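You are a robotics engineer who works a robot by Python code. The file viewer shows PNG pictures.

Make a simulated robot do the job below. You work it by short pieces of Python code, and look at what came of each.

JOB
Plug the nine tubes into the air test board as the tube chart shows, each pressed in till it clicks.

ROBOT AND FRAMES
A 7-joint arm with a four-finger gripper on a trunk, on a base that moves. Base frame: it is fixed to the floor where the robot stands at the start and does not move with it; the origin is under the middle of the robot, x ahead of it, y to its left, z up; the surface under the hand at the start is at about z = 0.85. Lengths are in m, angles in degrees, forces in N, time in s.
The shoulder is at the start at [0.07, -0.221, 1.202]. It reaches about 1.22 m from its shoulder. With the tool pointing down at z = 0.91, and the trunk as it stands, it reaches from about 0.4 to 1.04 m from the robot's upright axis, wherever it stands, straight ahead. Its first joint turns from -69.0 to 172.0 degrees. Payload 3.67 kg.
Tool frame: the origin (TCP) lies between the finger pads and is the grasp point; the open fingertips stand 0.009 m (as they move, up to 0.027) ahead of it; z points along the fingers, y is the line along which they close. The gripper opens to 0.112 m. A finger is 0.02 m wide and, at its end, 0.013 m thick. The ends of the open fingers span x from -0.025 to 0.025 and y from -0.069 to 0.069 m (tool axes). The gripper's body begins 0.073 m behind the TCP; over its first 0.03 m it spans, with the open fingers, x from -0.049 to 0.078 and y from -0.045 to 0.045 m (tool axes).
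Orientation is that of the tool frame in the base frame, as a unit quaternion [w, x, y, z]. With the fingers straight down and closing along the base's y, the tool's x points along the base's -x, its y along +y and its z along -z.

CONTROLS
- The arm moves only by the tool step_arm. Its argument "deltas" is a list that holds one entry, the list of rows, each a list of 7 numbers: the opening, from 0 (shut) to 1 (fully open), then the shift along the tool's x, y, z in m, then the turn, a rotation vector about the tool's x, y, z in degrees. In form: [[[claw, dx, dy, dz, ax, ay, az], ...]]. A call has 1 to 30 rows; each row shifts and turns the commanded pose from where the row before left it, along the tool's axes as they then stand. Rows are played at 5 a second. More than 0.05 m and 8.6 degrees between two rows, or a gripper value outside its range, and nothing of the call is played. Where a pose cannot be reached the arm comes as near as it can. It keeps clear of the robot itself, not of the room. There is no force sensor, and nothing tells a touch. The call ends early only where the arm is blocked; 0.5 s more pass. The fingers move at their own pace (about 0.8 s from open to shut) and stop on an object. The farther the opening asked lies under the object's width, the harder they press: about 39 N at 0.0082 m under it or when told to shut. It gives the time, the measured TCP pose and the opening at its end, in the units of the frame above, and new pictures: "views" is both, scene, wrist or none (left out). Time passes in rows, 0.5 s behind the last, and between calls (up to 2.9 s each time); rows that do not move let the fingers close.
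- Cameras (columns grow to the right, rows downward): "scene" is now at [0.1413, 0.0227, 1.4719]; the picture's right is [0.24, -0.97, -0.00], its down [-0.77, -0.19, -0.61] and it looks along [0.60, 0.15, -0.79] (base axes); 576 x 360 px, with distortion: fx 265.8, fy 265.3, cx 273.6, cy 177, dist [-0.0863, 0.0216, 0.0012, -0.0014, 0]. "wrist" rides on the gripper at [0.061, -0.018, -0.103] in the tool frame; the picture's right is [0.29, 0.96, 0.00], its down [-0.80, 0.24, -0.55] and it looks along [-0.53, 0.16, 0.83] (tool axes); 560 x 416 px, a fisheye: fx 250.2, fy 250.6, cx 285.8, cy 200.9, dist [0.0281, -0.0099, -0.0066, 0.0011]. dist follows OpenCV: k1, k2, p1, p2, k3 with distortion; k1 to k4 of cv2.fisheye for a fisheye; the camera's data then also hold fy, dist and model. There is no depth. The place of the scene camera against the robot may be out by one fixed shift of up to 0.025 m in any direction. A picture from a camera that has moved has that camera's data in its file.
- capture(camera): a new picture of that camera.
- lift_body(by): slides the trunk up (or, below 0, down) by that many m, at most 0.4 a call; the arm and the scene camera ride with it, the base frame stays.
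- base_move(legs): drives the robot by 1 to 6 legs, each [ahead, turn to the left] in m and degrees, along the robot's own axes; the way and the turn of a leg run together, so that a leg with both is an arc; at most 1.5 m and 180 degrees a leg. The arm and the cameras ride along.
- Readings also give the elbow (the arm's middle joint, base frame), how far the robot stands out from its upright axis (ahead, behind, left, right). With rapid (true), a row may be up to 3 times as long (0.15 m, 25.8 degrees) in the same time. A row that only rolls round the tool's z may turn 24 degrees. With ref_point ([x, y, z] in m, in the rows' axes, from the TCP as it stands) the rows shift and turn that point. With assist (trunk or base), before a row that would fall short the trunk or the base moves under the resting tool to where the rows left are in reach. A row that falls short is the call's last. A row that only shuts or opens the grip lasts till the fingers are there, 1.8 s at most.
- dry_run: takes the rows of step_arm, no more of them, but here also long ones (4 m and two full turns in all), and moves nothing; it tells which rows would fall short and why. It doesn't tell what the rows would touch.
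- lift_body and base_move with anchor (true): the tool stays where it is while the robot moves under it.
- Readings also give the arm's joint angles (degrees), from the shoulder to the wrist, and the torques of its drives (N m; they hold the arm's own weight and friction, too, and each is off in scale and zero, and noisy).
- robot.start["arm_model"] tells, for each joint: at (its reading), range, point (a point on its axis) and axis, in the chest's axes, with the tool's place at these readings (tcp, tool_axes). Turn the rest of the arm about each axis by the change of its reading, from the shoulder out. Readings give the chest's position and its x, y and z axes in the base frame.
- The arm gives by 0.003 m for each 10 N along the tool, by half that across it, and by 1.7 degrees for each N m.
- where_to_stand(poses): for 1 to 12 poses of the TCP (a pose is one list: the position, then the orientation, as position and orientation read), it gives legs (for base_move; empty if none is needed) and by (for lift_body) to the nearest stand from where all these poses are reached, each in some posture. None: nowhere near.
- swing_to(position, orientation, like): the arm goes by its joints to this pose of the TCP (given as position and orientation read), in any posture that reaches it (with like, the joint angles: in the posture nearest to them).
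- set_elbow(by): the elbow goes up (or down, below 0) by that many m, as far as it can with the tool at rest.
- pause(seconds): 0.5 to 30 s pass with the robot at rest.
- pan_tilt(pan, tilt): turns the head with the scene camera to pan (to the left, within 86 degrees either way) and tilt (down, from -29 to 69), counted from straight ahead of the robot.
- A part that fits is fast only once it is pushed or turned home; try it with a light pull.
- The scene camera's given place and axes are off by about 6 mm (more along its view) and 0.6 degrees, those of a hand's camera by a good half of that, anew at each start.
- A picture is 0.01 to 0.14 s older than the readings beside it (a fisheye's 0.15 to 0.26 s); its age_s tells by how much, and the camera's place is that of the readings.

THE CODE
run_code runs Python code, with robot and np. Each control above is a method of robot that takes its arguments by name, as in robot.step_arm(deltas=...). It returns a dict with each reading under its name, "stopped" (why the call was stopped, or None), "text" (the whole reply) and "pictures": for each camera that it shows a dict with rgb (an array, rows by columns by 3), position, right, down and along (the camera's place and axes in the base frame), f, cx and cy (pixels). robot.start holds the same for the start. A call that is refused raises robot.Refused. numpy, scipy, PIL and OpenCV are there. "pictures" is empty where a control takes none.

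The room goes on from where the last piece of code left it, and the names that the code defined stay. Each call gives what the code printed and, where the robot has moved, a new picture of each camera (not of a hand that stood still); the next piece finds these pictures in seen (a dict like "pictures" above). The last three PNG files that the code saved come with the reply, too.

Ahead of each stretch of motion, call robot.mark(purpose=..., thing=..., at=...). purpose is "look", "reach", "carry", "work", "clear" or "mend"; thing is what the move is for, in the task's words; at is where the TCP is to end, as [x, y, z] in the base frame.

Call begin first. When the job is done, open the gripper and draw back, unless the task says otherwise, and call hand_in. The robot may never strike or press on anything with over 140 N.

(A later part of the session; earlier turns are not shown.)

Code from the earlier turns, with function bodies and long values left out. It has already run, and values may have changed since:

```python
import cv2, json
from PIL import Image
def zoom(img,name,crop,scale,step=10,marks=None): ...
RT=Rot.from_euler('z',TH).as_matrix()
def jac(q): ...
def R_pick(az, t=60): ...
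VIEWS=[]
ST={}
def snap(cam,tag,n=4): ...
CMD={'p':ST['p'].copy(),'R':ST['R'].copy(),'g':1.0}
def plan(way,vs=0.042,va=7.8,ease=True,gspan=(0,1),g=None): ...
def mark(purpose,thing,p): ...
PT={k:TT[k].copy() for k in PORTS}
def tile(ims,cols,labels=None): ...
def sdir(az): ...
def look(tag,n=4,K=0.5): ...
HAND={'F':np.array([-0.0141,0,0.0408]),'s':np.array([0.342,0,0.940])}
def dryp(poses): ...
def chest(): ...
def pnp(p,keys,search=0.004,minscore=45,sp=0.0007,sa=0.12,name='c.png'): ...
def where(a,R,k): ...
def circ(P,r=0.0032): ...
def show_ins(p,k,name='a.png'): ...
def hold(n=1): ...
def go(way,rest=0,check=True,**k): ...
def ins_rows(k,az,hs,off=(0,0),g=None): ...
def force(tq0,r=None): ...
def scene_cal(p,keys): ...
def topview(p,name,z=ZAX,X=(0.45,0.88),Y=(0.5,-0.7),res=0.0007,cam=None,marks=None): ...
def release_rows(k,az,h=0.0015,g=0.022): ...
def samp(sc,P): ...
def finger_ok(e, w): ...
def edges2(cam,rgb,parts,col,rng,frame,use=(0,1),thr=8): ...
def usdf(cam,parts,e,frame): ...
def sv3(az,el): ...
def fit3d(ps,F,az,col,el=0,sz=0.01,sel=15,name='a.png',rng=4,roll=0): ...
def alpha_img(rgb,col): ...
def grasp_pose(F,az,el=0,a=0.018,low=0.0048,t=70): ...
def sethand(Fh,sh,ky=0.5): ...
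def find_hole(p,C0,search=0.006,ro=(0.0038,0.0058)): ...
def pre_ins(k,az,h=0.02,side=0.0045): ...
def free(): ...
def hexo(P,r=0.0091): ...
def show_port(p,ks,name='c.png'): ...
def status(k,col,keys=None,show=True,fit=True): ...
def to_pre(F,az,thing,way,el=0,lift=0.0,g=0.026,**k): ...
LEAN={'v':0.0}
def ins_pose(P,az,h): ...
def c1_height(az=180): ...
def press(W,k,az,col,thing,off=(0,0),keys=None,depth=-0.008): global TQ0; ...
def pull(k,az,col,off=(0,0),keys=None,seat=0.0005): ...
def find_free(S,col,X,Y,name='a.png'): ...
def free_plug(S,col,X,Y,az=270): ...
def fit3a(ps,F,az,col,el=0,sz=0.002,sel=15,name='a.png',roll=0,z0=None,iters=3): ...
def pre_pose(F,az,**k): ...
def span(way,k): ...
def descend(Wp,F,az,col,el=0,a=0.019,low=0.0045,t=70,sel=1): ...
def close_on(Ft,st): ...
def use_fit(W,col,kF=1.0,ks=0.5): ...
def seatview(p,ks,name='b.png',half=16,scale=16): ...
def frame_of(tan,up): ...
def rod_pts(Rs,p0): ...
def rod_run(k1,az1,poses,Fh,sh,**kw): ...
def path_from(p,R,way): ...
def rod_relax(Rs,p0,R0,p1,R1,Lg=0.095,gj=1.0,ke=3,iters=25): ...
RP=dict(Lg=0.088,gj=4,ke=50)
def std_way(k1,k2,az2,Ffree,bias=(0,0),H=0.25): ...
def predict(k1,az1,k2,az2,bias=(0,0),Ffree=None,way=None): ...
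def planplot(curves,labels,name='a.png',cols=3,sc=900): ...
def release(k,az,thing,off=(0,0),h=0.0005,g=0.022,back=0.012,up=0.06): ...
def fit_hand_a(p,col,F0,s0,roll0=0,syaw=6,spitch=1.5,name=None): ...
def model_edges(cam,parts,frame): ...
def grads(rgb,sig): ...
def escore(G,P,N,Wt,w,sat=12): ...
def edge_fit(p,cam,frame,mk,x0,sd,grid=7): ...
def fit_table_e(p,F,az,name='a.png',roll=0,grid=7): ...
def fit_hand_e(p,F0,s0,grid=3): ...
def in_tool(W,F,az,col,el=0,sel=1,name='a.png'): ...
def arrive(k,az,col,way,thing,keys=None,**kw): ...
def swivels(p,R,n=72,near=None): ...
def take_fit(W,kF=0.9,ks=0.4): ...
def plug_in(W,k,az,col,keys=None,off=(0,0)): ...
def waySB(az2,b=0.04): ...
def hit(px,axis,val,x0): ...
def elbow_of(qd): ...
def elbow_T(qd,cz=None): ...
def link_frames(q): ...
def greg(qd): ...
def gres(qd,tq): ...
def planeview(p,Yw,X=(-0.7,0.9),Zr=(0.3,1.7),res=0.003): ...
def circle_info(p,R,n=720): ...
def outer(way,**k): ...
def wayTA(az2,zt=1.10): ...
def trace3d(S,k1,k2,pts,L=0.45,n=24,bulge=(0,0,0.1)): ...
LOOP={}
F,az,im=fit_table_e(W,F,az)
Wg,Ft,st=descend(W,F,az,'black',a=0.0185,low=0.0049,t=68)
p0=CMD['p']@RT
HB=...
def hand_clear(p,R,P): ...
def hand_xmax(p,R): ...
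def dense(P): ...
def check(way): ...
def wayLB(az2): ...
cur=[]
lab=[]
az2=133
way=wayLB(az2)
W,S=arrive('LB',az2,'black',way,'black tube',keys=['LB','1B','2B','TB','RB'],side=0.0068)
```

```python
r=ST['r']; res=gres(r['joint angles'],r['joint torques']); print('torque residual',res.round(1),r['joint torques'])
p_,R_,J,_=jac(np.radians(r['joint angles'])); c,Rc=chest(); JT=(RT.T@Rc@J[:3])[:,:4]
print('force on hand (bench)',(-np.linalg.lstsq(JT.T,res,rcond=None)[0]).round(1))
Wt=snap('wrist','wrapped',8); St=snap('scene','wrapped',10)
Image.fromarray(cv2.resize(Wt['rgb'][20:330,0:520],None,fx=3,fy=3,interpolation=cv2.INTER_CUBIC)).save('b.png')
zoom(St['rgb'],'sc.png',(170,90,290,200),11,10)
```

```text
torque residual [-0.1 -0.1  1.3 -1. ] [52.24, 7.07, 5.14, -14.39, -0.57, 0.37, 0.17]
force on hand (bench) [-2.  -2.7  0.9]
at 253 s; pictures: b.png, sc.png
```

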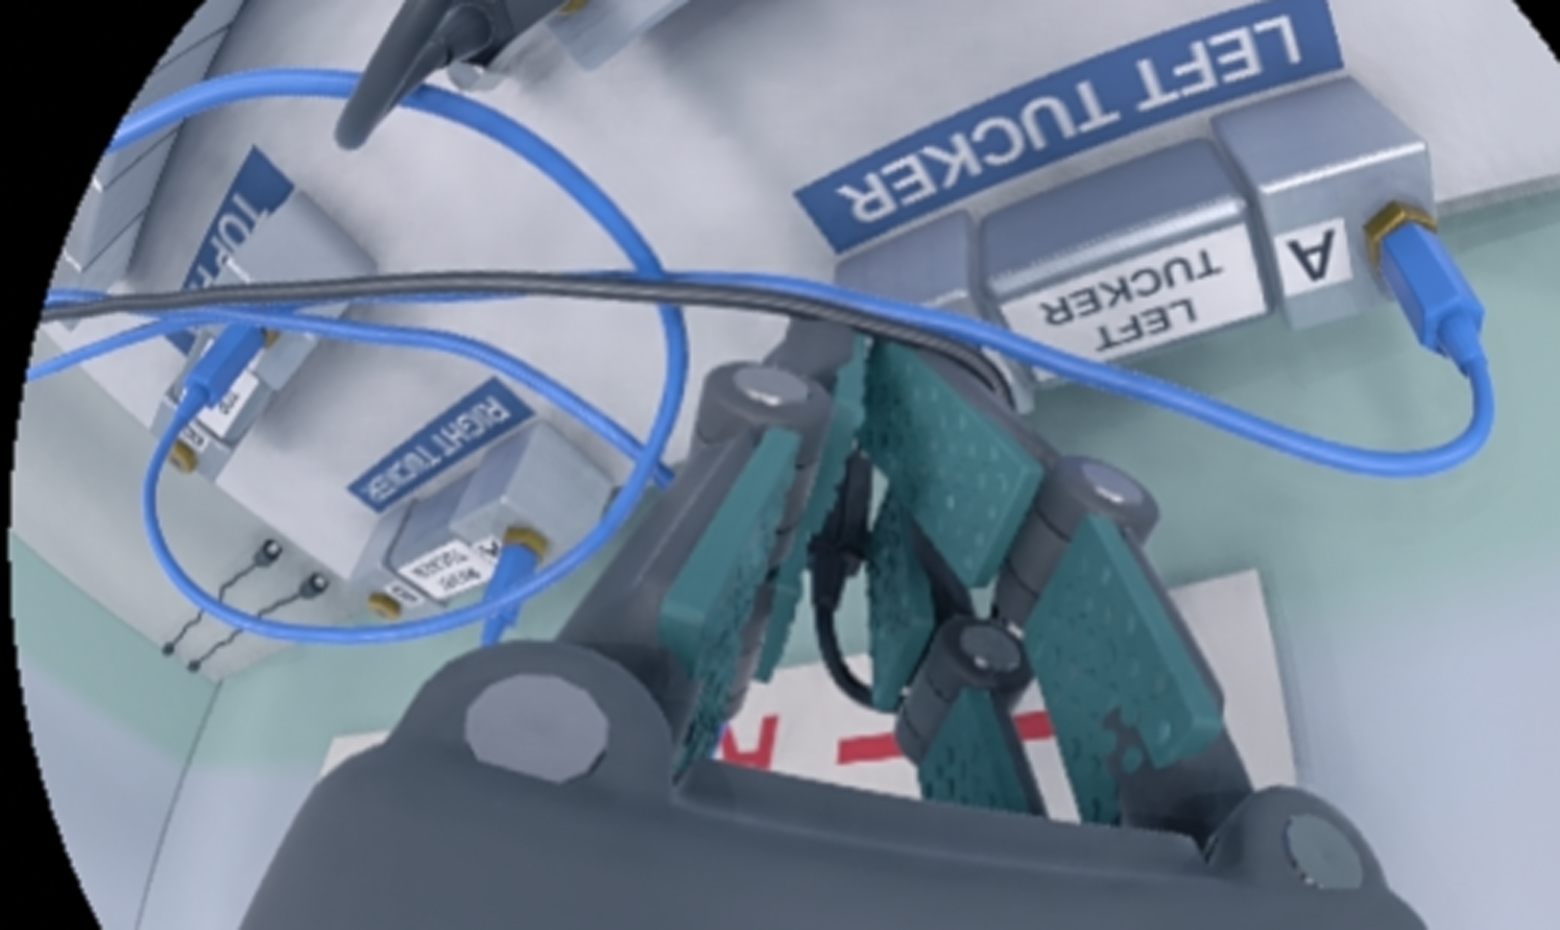

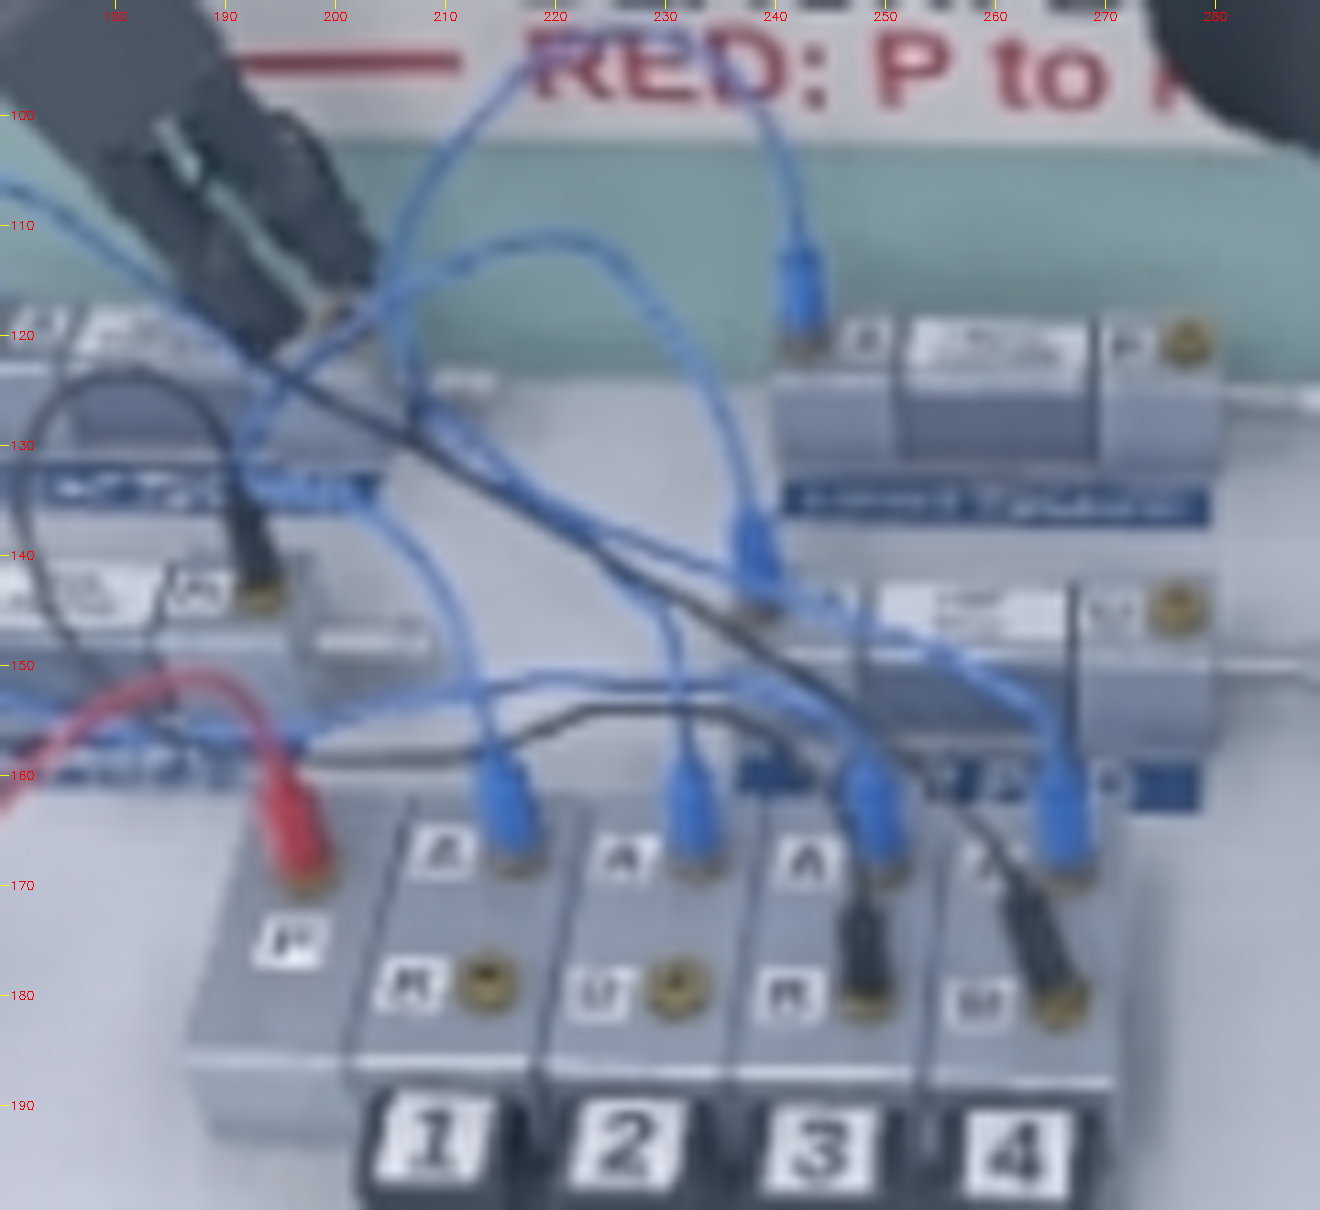

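```python
pk=(p0.copy(),R_pick(az,68)); pre_old=path_from(pk[0],pk[1],wayLB(133)+[pre_ins('LB',133,side=0.0068)])
def wrap_angles(o,poses):
    out=[]
    for P,(p,R) in zip(o,poses):
        s=R@HAND['s']; y=R[:,1]; u=np.cross(y,s); u*=np.sign(u@R[:,0])*-1   # underside
        d=P[-4]-P[-1]; out.append(np.arctan2(d@y,d@u))
    return np.degrees(np.unwrap(out)).round(0)
pc,Rc_=CMD['p']@RT,RT.T@CMD['R']
def mendway(az2=138,top=(0.575,0.09,1.235),t=12):
    return [(pc+np.array([-0.008,-0.006,0.045]),R_pick(143,-21)),(np.array([0.745,0.235,1.10]),R_pick(185,-16)),(np.array([0.66,0.10,1.20]),R_pick(205,0)),(np.array(top),R_pick(190,t)),
            (np.array([0.635,0.215,1.20]),R_pick(158,5)),(np.array([0.755,0.30,1.125]),R_pick(az2+3,-14)),(PT['LB']+np.array([0,0.003,0.125])+0.027*sdir(az2),R_pick(az2,-21))]
cur=[];lab=[]
for top,t in [((0.575,0.09,1.235),12),((0.555,0.09,1.22),0),((0.60,0.11,1.22),12)]:
    way=mendway(138,top,t); full=way+[pre_ins('LB',138,side=0.0068)]
    poses=pre_old+path_from(pc,Rc_,way+[ins_pose(PT['LB'],138,0)])
    o=rod_run('4B',180,poses,HAND['F'],HAND['s'],**RP); n0=len(pre_old)
    print(top,t,dryp(plan(full))[:200],len(plan(full))); print('  span',span(full,'4B')); print('  wrap',wrap_angles(o,poses)[n0-3:]); check(full)
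    cur.append([(o[-1],(0,0,0)),(o[n0+8],(200,150,150)),(o[n0+13],(150,150,220)),(o[n0+18],(0,160,0))]); lab.append(str(top))
planplot(cur,lab,cols=3,sc=850)
```

```text
(0.575, 0.09, 1.235) 12 every row is in reach 28
  span [0.35  0.351 0.349 0.345 0.34  0.334 0.327 0.316 0.303 0.293 0.287 0.285
 0.283 0.284 0.284 0.285 0.289 0.296 0.306 0.319 0.335 0.351 0.364 0.37
 0.373 0.367 0.356 0.35 ]
  wrap [221. 226. 225. 227. 219. 207. 195. 183. 169. 155. 139. 118.  99.  84.
  72.  63.  59.  57.  58.  61.  63.  65.  66.  71.  82. 113. 177. 206.
 221. 218. 225. 226.]
   rows 28 xmax 0.843 {'1A': (3, 'part', 0, 'row', 7), '2A': (8, 'part', 0, 'row', 4), '4A': (11, 'part', 1, 'row', 27), '2Alow': (13, 'part', 0, 'row', 0), '1Alow': (0, 'part', 0, 'row', 2)}
(0.555, 0.09, 1.22) 0 every row is in reach 28
  span [0.35  0.351 0.349 0.345 0.34  0.334 0.327 0.316 0.304 0.296 0.29  0.285
 0.277 0.273 0.272 0.274 0.28  0.291 0.305 0.321 0.336 0.351 0.364 0.37
 0.373 0.367 0.356 0.35 ]
  wrap [221. 226. 225. 227. 219. 208. 195. 184. 171. 157. 142. 123. 104.  89.
  76.  66.  63.  63.  65.  67.  68.  69.  68.  68.  73.  84. 123. 183.
 208. 221. 218. 225. 226.]
   rows 28 xmax 0.843 {'1A': (5, 'part', 0, 'row', 7), '2A': (8, 'part', 0, 'row', 4), '4A': (11, 'part', 1, 'row', 27), '2Alow': (13, 'part', 0, 'row', 0), '1Alow': (0, 'part', 0, 'row', 2)}
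(0.6, 0.11, 1.22) 12 every row is in reach 28
  span [0.35  0.351 0.349 0.346 0.34  0.334 0.327 0.317 0.304 0.294 0.288 0.285
 0.282 0.279 0.279 0.282 0.289 0.298 0.307 0.321 0.336 0.352 0.364 0.37
 0.373 0.367 0.356 0.35 ]
  wrap [221. 226. 225. 227. 219. 207. 195. 183. 170. 155. 140. 119. 100.  85.
  74.  64.  60.  57.  58.  61.  63.  65.  66.  71.  82. 115. 178. 206.
 221. 218. 225. 226.]
   rows 28 xmax 0.843 {'1A': (2, 'part', 0, 'row', 7), '2A': (9, 'part', 0, 'row', 4), '4A': (11, 'part', 1, 'row', 27), '2Alow': (13, 'part', 0, 'row', 0), '1Alow': (0, 'part', 0, 'row', 2)}
at 253 s; pictures: scene, wrist, a.png
```

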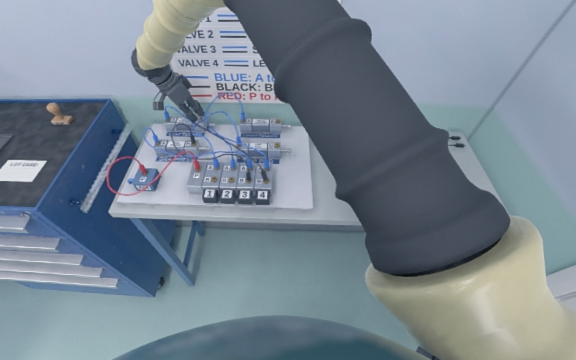

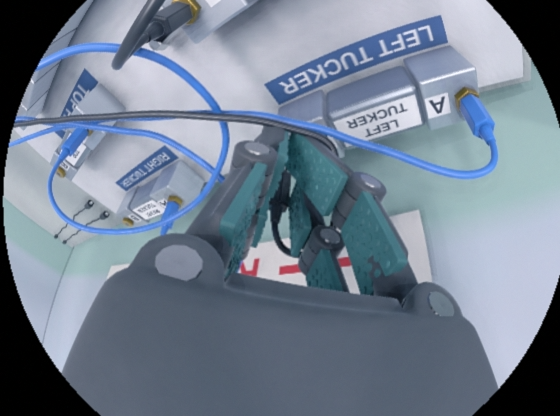

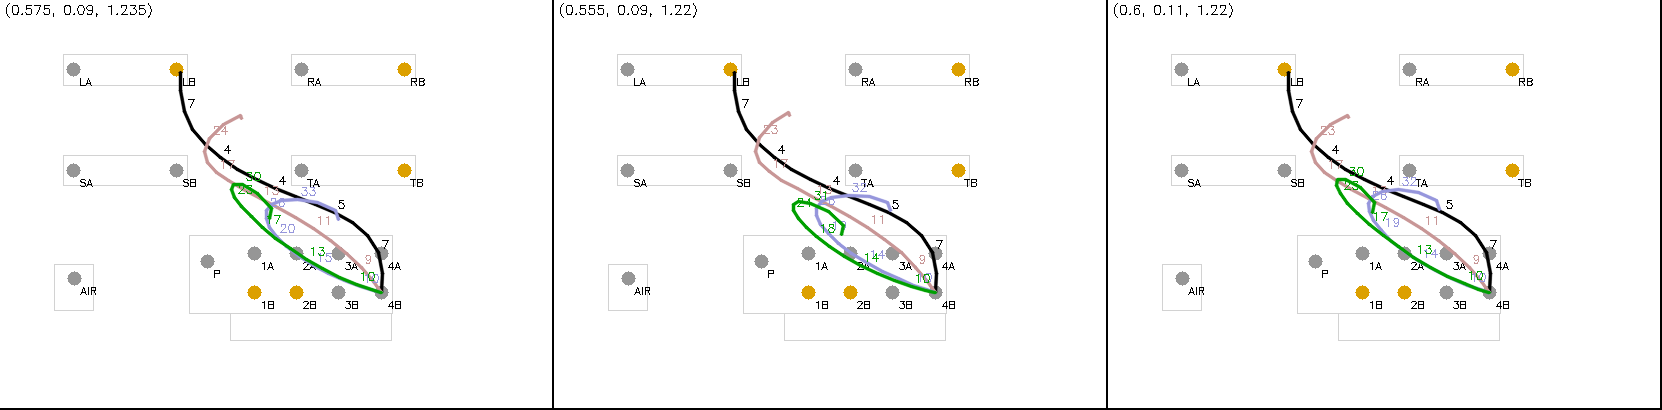

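```python
def mendway(az2=138,top=(0.53,0.13,1.24),t=10,aztop=180,left=(0.63,0.31,1.14),azl=140):
    return [(pc+np.array([-0.008,-0.006,0.05]),R_pick(143,-21)),(np.array([0.75,0.24,1.125]),R_pick(180,-16)),(np.array([0.65,0.12,1.22]),R_pick(200,0)),(np.array(top),R_pick(aztop,t)),
            (np.array(left),R_pick(azl,0)),(np.array([0.745,0.335,1.095]),R_pick(az2-3,-14)),(PT['LB']+np.array([0,0.003,0.115])+0.027*sdir(az2),R_pick(az2,-21))]
cur=[];lab=[]
for kw in [dict(),dict(top=(0.56,0.11,1.29),left=(0.64,0.27,1.2)),dict(top=(0.56,0.11,1.29),left=(0.64,0.27,1.2),t=30),dict(top=(0.50,0.14,1.25),left=(0.6,0.32,1.15)),dict(top=(0.55,0.14,1.27),left=(0.63,0.3,1.17),aztop=160,azl=120),dict(top=(0.55,0.14,1.27),left=(0.63,0.3,1.17),aztop=200,azl=170)]:
    way=mendway(**kw); full=way+[pre_ins('LB',138,side=0.0068)]
    poses=pre_old+path_from(pc,Rc_,way+[ins_pose(PT['LB'],138,0)]); n0=len(pre_old)
    print(kw,dryp(plan(full))[:160],len(plan(full)),'span',span(full,'4B').max())
    for rp in [RP,dict(Lg=0.1,gj=1,ke=50)]:
        o=rod_run('4B',180,poses,HAND['F'],HAND['s'],**rp); print('  wrap',wrap_angles(o,poses)[n0+8::2])
        if rp is RP: cur.append([(o[-1],(0,0,0)),(o[n0+14],(200,150,150)),(o[n0+20],(150,150,220)),(o[n0+26],(0,160,0))]); lab.append(str(len(lab)))
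planplot(cur,lab,cols=3,sc=850)
ims=[]
for v in VIEWS:
    if v['cam']=='wrist' and v['tag'] in ('pre LA','pre SA','pre RA','pre AIR'):
        x=RT.T@v['tR'][:,0]; ims.append(cv2.putText(v['rgb'].copy(),'%s az %.0f'%(v['tag'],np.degrees(np.arctan2(x[1],x[0]))%360),(150,400),0,0.7,(255,255,0),2))
Image.fromarray(tile(ims[-6:],3)).save('b.png')
```

```text
{} every row is in reach 28 span 0.372
  wrap [120.  86.  65.  59.  62.  61.  50.  32.  -3. -28. -38.]
  wrap [166. 130.  66.  28.  28.  20.   7. -11. -46. -65. -65.]
{'top': (0.56, 0.11, 1.29), 'left': (0.64, 0.27, 1.2)} every row is in reach 28 span 0.371
  wrap [117.  82.  66.  58.  62.  63.  53.  32.  -9. -34. -42.]
  wrap [163. 122.  61.  21.  19.   9.  -3. -23. -46. -65. -65.]
{'top': (0.56, 0.11, 1.29), 'left': (0.64, 0.27, 1.2), 't': 30} every row is in reach 31 span 0.371
  wrap [116.  82.  63.  51.  47.  53.  56.  52.  32.  -9. -34. -42.]
  wrap [163. 122.  54.  19.  18.  20.  12.  -2. -22. -46. -65. -65.]
{'top': (0.5, 0.14, 1.25), 'left': (0.6, 0.32, 1.15)} every row is in reach 30 span 0.372
  wrap [118.  84.  65.  59.  58.  57.  46.  36.  13. -22. -37. -49.]
  wrap [164. 126.  61.  26.  24.  19.   9.  -1. -29. -58. -65. -68.]
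{'top': (0.55, 0.14, 1.27), 'left': (0.63, 0.3, 1.17), 'aztop': 160, 'azl': 120} every row is in reach 30 span 0.372
  wrap [119.  85.  68.  65.  63.  67.  66.  56.  38.  -3. -28. -38.]
  wrap [166. 128.  72.  29.  22.  24.  22.  17.  -5. -45. -65. -65.]
{'top': (0.55, 0.14, 1.27), 'left': (0.63, 0.3, 1.17), 'aztop': 200, 'azl': 170} every row is in reach 29 span 0.371
  wrap [117.  82.  64.  50.  52.  47.  34.  16. -11. -35. -44.]
  wrap [163. 122.  59.  15.   3. -18. -33. -42. -48. -65. -65.]
at 253 s; pictures: scene, wrist, a.png, b.png
```

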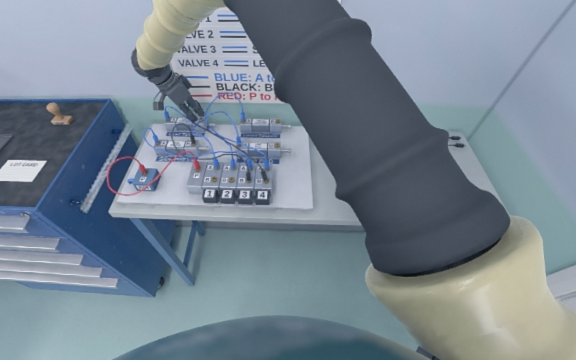

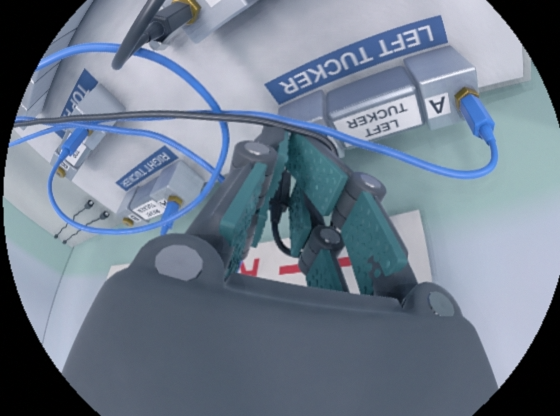

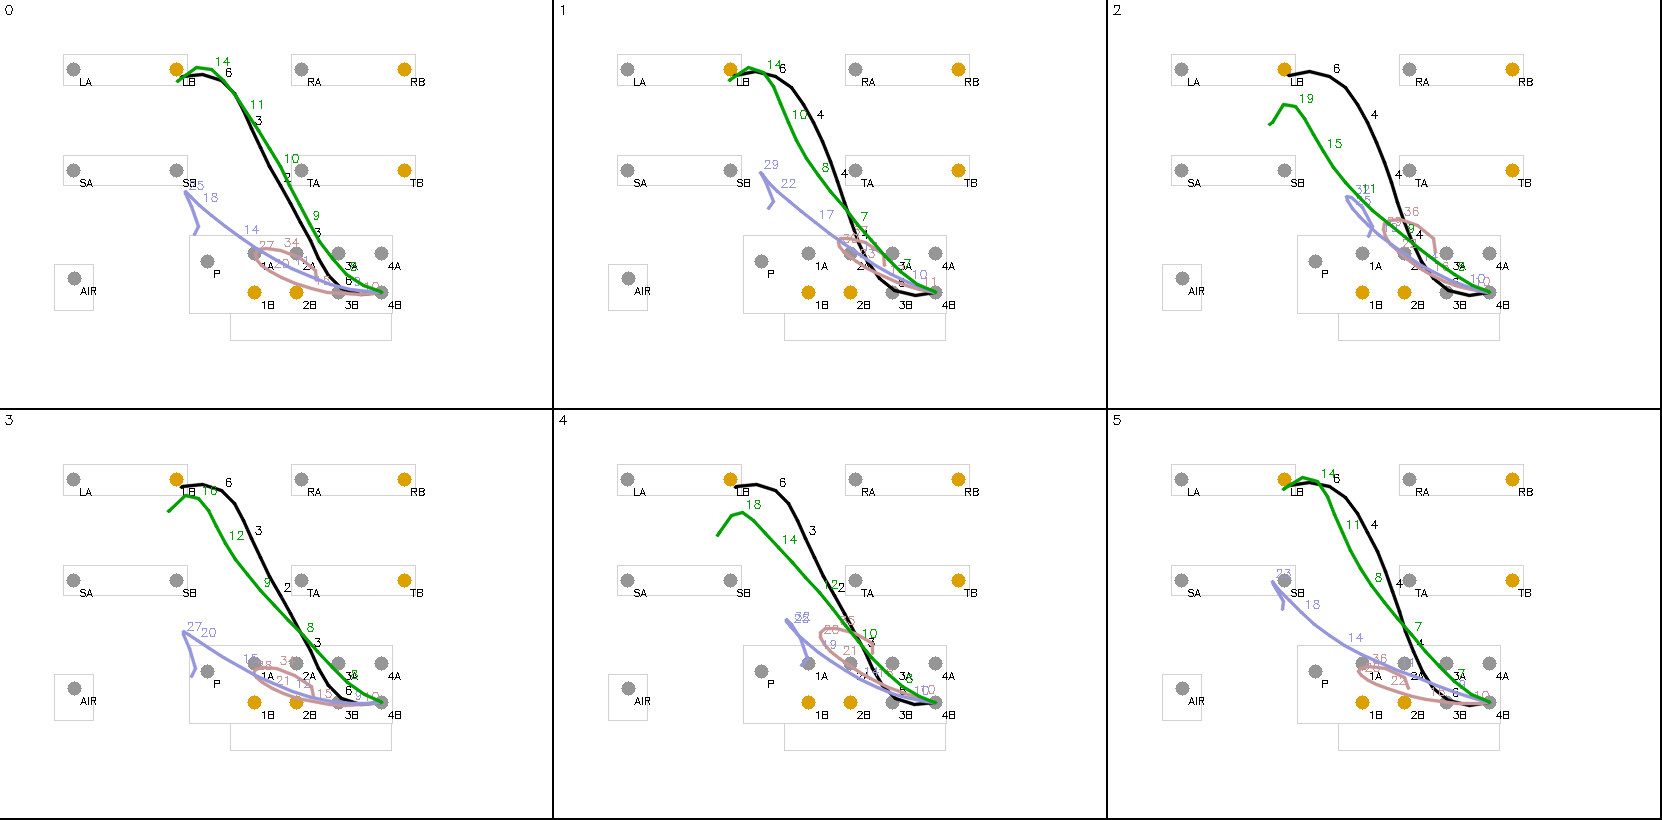

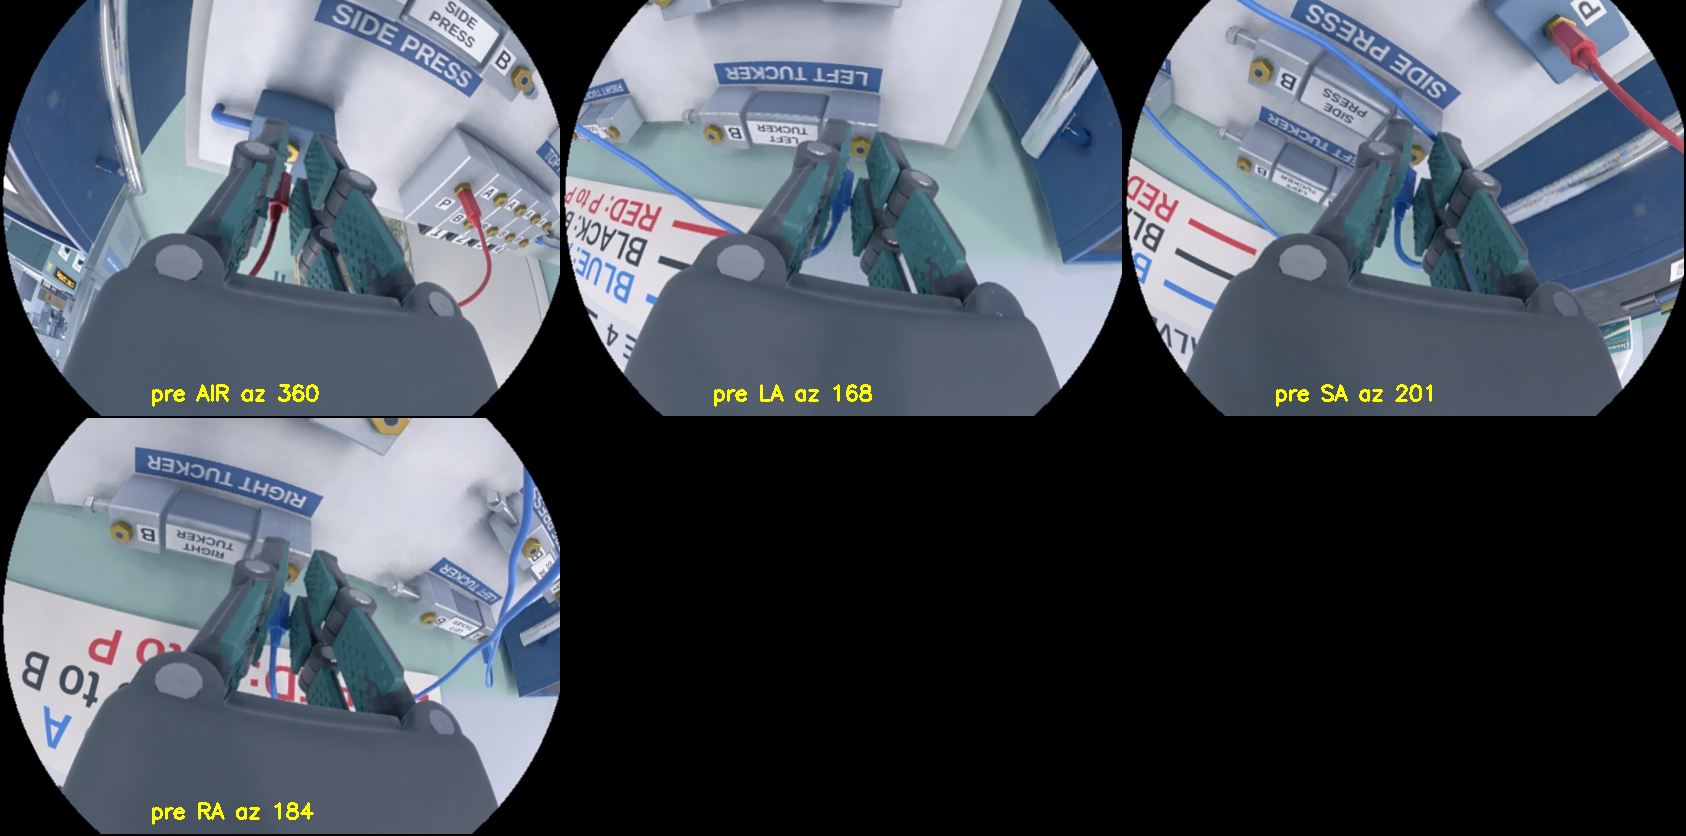

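```python
az2=138
wayA=[(pc+np.array([-0.012,-0.012,0.05]),R_pick(153,-21)),(np.array([0.765,0.255,1.115]),R_pick(186,-16)),(np.array([0.66,0.13,1.225]),R_pick(203,0)),(np.array([0.555,0.13,1.275]),R_pick(195,8)),(np.array([0.615,0.285,1.19]),R_pick(165,0))]
wayB=[(np.array([0.745,0.335,1.12]),R_pick(az2,-14)),(PT['LB']+np.array([0,0.003,0.12])+0.027*sdir(az2),R_pick(az2,-21))]
full=wayA+wayB+[pre_ins('LB',az2,side=0.0068)]
poses=pre_old+path_from(pc,Rc_,wayA+wayB+[ins_pose(PT['LB'],az2,0)]); n0=len(pre_old)
print(dryp(plan(full))[:160],len(plan(full)),'span',span(full,'4B')); check(full)
ok=True
for rp in [RP,dict(Lg=0.1,gj=1,ke=50),dict(Lg=0.1,gj=8,ke=50)]:
    o=rod_run('4B',180,poses,HAND['F'],HAND['s'],**rp); w=wrap_angles(o,poses); print('  wrap',w[n0::2]); ok&=w[-1]<0
print(outer(full)[:,0].min())
assert ok and span(full,'4B').max()<0.385
mark('mend','black tube: unwind it from the fingers',wayA[-1][0])
go(wayA,rest=2,vs=0.036)
W=look('unwound',K=0.5); S=snap('scene','unwound',8)
Image.fromarray(cv2.resize(W['rgb'],None,fx=2.2,fy=2.2,interpolation=cv2.INTER_CUBIC)).save('b.png')
zoom(S['rgb'],'sc.png',(100,0,340,220),6,20)
```

```text
every row is in reach 29 span [0.35  0.349 0.349 0.35  0.352 0.355 0.356 0.352 0.339 0.326 0.317 0.313
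 0.317 0.322 0.331 0.329 0.326 0.327 0.332 0.338 0.344 0.356 0.37  0.379
 0.38  0.376 0.367 0.355 0.35 ]
   rows 29 xmax 0.843 {'1A': (13, 'part', 2, 'row', 3), '2A': (19, 'part', 0, 'row', 5), '4A': (11, 'part', 1, 'row', 28), '2Alow': (8, 'part', 0, 'row', 1), '1Alow': (0, 'part', 1, 'row', 2)}
  wrap [227. 211. 190. 171. 148. 105.  76.  62.  55.  57.  47.  31.  -9. -33.
 -36. -50.]
  wrap [238. 225. 209. 198. 184. 153. 110.  45.  17.   4. -16. -33. -56. -67.
 -64. -68.]
  wrap [207. 193. 168. 146. 124.  94.  78.  72.  71.  75.  77.  86. 164. 198.
 192. 208.]
-0.33911970032858196
Traceback (most recent call last):
  File "code127", line 11, in <module>
    assert ok and span(full,'4B').max()<0.385
           ^^^^^^^^^^^^^^^^^^^^^^^^^^^^^^^^^^
AssertionError
at 253 s; pictures: scene, wrist
```

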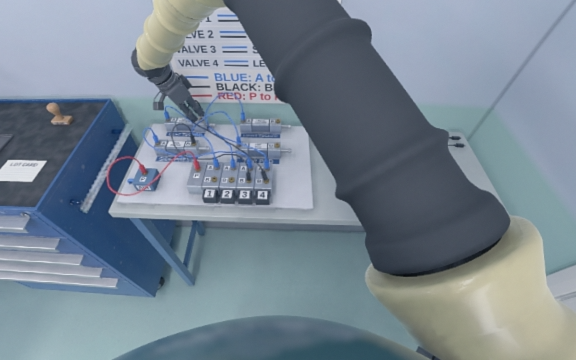

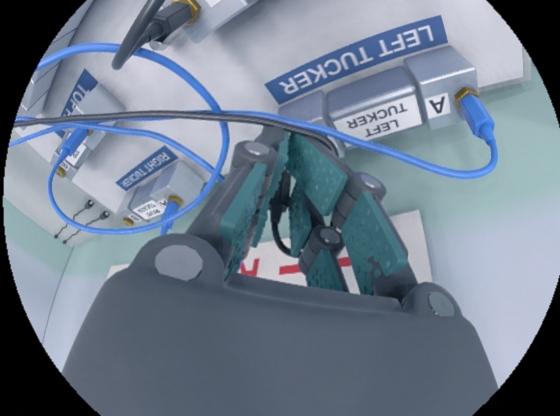

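```python
RPS=[RP,dict(Lg=0.1,gj=8,ke=50),dict(Lg=0.12,gj=4,ke=50),dict(Lg=0.12,gj=16,ke=50)]
def mk2(top,left,mid,aztop,azl,azm,tl=0):
    A=[(pc+np.array([-0.012,-0.012,0.05]),R_pick(153,-21)),(np.array([0.765,0.255,1.115]),R_pick(186,-16)),(np.array([0.66,0.13,1.225]),R_pick(205,0)),(np.array(top),R_pick(aztop,8)),(np.array(left),R_pick(azl,tl))]
    B=[(np.array(mid),R_pick(azm,-14)),(PT['LB']+np.array([0,0.003,0.12])+0.027*sdir(az2),R_pick(az2+3,-21))]
    return A,B
VAR={'a':((0.545,0.13,1.275),(0.585,0.32,1.17),(0.73,0.35,1.10),205,195,165),
     'b':((0.53,0.13,1.28),(0.56,0.33,1.17),(0.72,0.36,1.10),215,215,175),
     'c':((0.53,0.13,1.28),(0.56,0.33,1.17),(0.72,0.36,1.10),200,180,150),
     'd':((0.555,0.12,1.305),(0.60,0.31,1.21),(0.735,0.34,1.11),210,200,165)}
for n,v in VAR.items():
    A,B=mk2(*v); full=A+B+[pre_ins('LB',az2,side=0.0068)]
    poses=pre_old+path_from(pc,Rc_,A+B+[ins_pose(PT['LB'],az2,0)]); n0=len(pre_old)
    print(n,dryp(plan(full))[:160],len(plan(full)),'span',span(full,'4B').max())
    for rp in RPS:
        o=rod_run('4B',180,poses,HAND['F'],HAND['s'],**rp); print('  wrap',wrap_angles(o,poses)[n0+12::2])
```

```text
a every row is in reach 31 span 0.386
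  wrap [ 73.  59.  50.  47.  32.  19. -11. -43. -26. -41.]
  wrap [ 76.  69.  65.  64.  63.  79. 146. 186. 201. 206.]
  wrap [  82.   65.   54.   51.   36.   23.   -8.  -40.  -63. -170.]
  wrap [ 75.  73.  72.  71.  71.  86. 155. 182. 178. 177.]
b every row is in reach 34 span 0.393
  wrap [ 73.  58.  44.  41.  33.  20.  27. 175. 212. 216. 220. 227.]
  wrap [ 76.  68.  58.  57.  57.  71. 112. 169. 191. 199. 203. 212.]
  wrap [ 82.  64.  47.  45.  37.  28.  56. 182. 211. 212. 216. 224.]
  wrap [ 75.  71.  66.  64.  64.  75. 104. 178. 190. 209. 173. 176.]
c every row is in reach 31 span 0.383
  wrap [ 74.  61.  49.  47.  32.   7.  -1. -32. -47. -43. -50.]
  wrap [ 76.  71.  65.  66.  62.  54.  68. 233. 193. 192. 208.]
  wrap [ 84.  67.  51.  50.  34.   7.  -4. -32. -41. -39. -52.]
  wrap [ 76.  74.  73.  75.  73.  72.  88. 172. 235. 172. 183.]
d every row is in reach 31 span 0.385
  wrap [ 74.  60.  44.  41.  29.  21.  22. 184. 215. 219. 227.]
  wrap [ 76.  69.  59.  60.  59.  83. 127. 168. 187. 199. 212.]
  wrap [ 83.  66.  46.  44.  33.  28.  77. 203. 210. 215. 224.]
  wrap [ 75.  73.  67.  67.  68.  85. 118. 180. 194. 173. 182.]
at 253 s; pictures: scene, wrist
```

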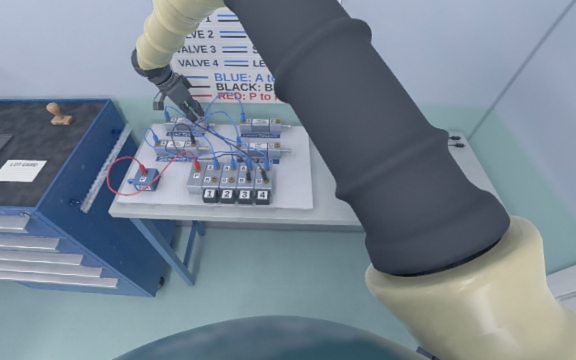

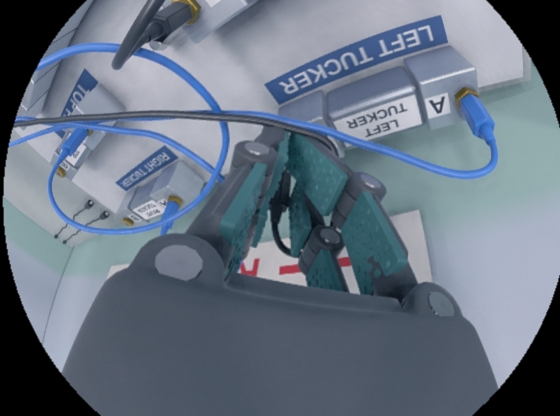

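```python
VAR={'e':((0.555,0.13,1.275),(0.60,0.30,1.18),(0.735,0.34,1.11),175,130,125),
     'f':((0.545,0.14,1.275),(0.585,0.32,1.16),(0.73,0.35,1.09),165,115,120),
     'g':((0.555,0.13,1.29),(0.61,0.29,1.21),(0.735,0.335,1.12),160,110,115),
     'h':((0.53,0.15,1.26),(0.58,0.34,1.12),(0.73,0.355,1.08),180,135,125)}
for n,v in VAR.items():
  for tl in (0,20):
    A,B=mk2(*v,tl=tl); full=A+B+[pre_ins('LB',az2,side=0.0068)]
    poses=pre_old+path_from(pc,Rc_,A+B+[ins_pose(PT['LB'],az2,0)]); n0=len(pre_old)
    print(n,tl,dryp(plan(full))[:160],len(plan(full)),'span',span(full,'4B').max())
    for rp in RPS:
        o=rod_run('4B',180,poses,HAND['F'],HAND['s'],**rp); print('  wrap',wrap_angles(o,poses)[n0+14::2])
```

```text
e 0 every row is in reach 31 span 0.374
  wrap [ 65.  60.  64.  63.  52.  40.   9. -25. -38. -50.]
  wrap [ 75.  76.  82.  86.  85.  85.  84. 178. 189. 207.]
  wrap [ 72.  64.  68.  67.  55.  41.   9. -27. -38. -52.]
  wrap [ 79.  84.  91.  95.  98. 101. 107. 185. 171. 176.]
e 20 every row is in reach 32 span 0.374
  wrap [ 64.  60.  59.  48.  33.  29.   8. -23. -38. -50.]
  wrap [ 75.  77.  80.  77.  67.  69.  67. 224. 189. 209.]
  wrap [ 70.  64.  64.  54.  40.  33.   8. -20. -40. -51.]
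  wrap [ 79.  85.  90.  91.  89.  92.  99. 190. 188. 176.]
f 0 every row is in reach 33 span 0.373
  wrap [ 66.  62.  63.  67.  63.  54.  42.  12. -22. -40. -49.]
  wrap [ 76.  78.  82.  87.  89.  87.  85.  76. 187. 186. 208.]
  wrap [ 74.  66.  66.  70.  65.  58.  44.  13. -21. -41. -50.]
  wrap [ 79.  85.  91.  97. 101. 104. 104. 103. 168. 179. 182.]
f 20 every row is in reach 34 span 0.373
  wrap [ 65.  62.  62.  59.  47.  35.  30.  11. -19. -41. -49.]
  wrap [ 76.  78.  82.  84.  78.  69.  71.  63. 220. 186. 208.]
  wrap [ 73.  66.  66.  64.  54.  44.  36.  12. -19. -42. -49.]
  wrap [ 80.  86.  92.  96.  96.  95.  94.  96. 180. 187. 182.]
g 0 every row is in reach 34 span 0.373
  wrap [ 67.  63.  62.  67.  67.  60.  50.  24.  -6. -36. -44.]
  wrap [ 76.  78.  81.  88.  92.  91.  90.  82. 170. 187. 202.]
  wrap [ 75.  67.  64.  69.  69.  61.  50.  24.  -4. -34. -42.]
  wrap [ 79.  85.  91.  98. 103. 106. 107. 105. 148. 193. 186.]
g 20 every row is in reach 35 span 0.373
  wrap [ 67.  62.  62.  62.  54.  44.  38.  20.  -7. -33. -43.]
  wrap [ 77.  79.  82.  86.  84.  77.  75.  67. 184. 188. 202.]
  wrap [ 74.  66.  65.  65.  59.  50.  42.  21.  -3. -34. -43.]
  wrap [ 80.  86.  92.  97.  99.  99.  98.  99. 146. 193. 176.]
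h 0 every row is in reach 31 span 0.373
  wrap [ 63.  56.  59.  53.  38.  31.  10. -25. -38. -50.]
  wrap [ 73.  73.  78.  79.  73.  76.  75. 219. 188. 210.]
  wrap [ 70.  60.  62.  57.  42.  34.  11. -21. -42. -49.]
  wrap [ 78.  82.  87.  90.  91.  96. 100. 201. 169. 182.]
h 20 every row is in reach 32 span 0.373
  wrap [ 63.  56.  53.  41.  23.  17.  16.  -4. -31. -40.]
  wrap [ 73.  73.  75.  70.  57.  53.  60.  57. 195. 200.]
  wrap [ 70.  60.  58.  48.  30.  23.  18.  -4. -34. -41.]
  wrap [ 77.  82.  86.  85.  80.  81.  88. 124. 177. 171.]
at 253 s; pictures: scene, wrist
```

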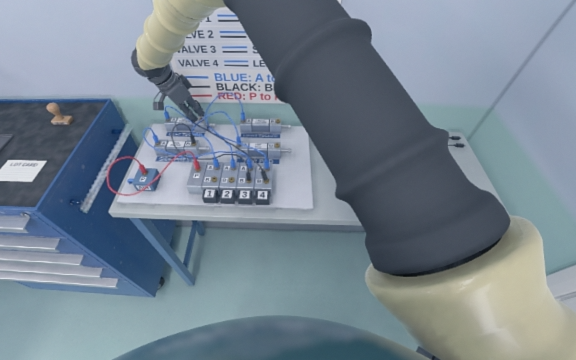

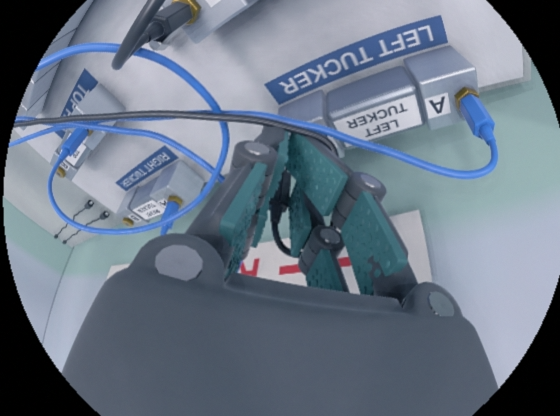

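```python
az2=197
way=[pre_ins('LB',155,h=0.027,side=0.008),pre_ins('LB',180,h=0.027,side=0.008)]
full=way+[pre_ins('LB',az2,side=0.0068)]; check(full)
mark('mend','black tube: unwind it from the fingers',full[-1][0])
go(full,rest=3,va=6.5)
W=look('pre LB 2'); S=snap('scene','pre LB 2',8)
r=ST['r']; print('res',gres(r['joint angles'],r['joint torques']).round(1))
a,R=pnp(W,['LB','1B','2B','TB','RB'],minscore=42,search=0.006,sp=0.002); where(a,R,'LB')
Fh,sh,im3=fit_hand_e(W,HAND['F'],HAND['s']); W['fit']=(Fh,sh)
show_ins(W,'LB'); im=np.array(Image.open('a.png')); im3=cv2.copyMakeBorder(im3,64,64,0,0,0); Image.fromarray(np.concatenate([im[:,100:604],im[:,804:1308],im3],1)).save('a.png')
Image.fromarray(cv2.resize(W['rgb'][20:330,0:560],None,fx=2.8,fy=2.8,interpolation=cv2.INTER_CUBIC)).save('b.png')
zoom(S['rgb'],'sc.png',(140,60,300,200),8,10)
```

```text
rows 10 xmax 0.840 {'1A': (0, 'part', 2, 'row', 5), '2A': (0, 'part', 2, 'row', 6), '4A': (11, 'part', 1, 'row', 0), '2Alow': (1, 'part', 0, 'row', 9), '1Alow': (0, 'part', 1, 'row', 2)}
t 255.5 rows 14 tcp [0.7951 0.2781 0.9632] err mm [ 0.6 -0.7  1.2] deg [-0.28 -0.11 -0.48] w 0.0151 q [120.5, 3.4, 30.8, 85.8, -66.4, -34.7, 65.3] chest z 1.241  
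  mean tcp [0.7958 0.2778 0.9622] err [ 1.2 -1.1  0.2] [-0.24 -0.09 -0.49]
res [-0.5 -0.1 -0.6  0.4]
  pnp ['LB'] d [-1.1 -0.2 -1. ] [-0.01  0.01  0.  ] max 0.01
  pin off LB: [ 2.2 -8.2] mm, face height 19.1 mm, lean [-0.9 -0.5] deg
  in hand(e) F [-0.0138 -0.0007  0.0412] pitch,yaw,roll [21.7 -1.  -3.1] tip [-0.0105 -0.0009  0.0495] score 67.2
at 256 s; pictures: scene, wrist, a.png, b.png, sc.png
```

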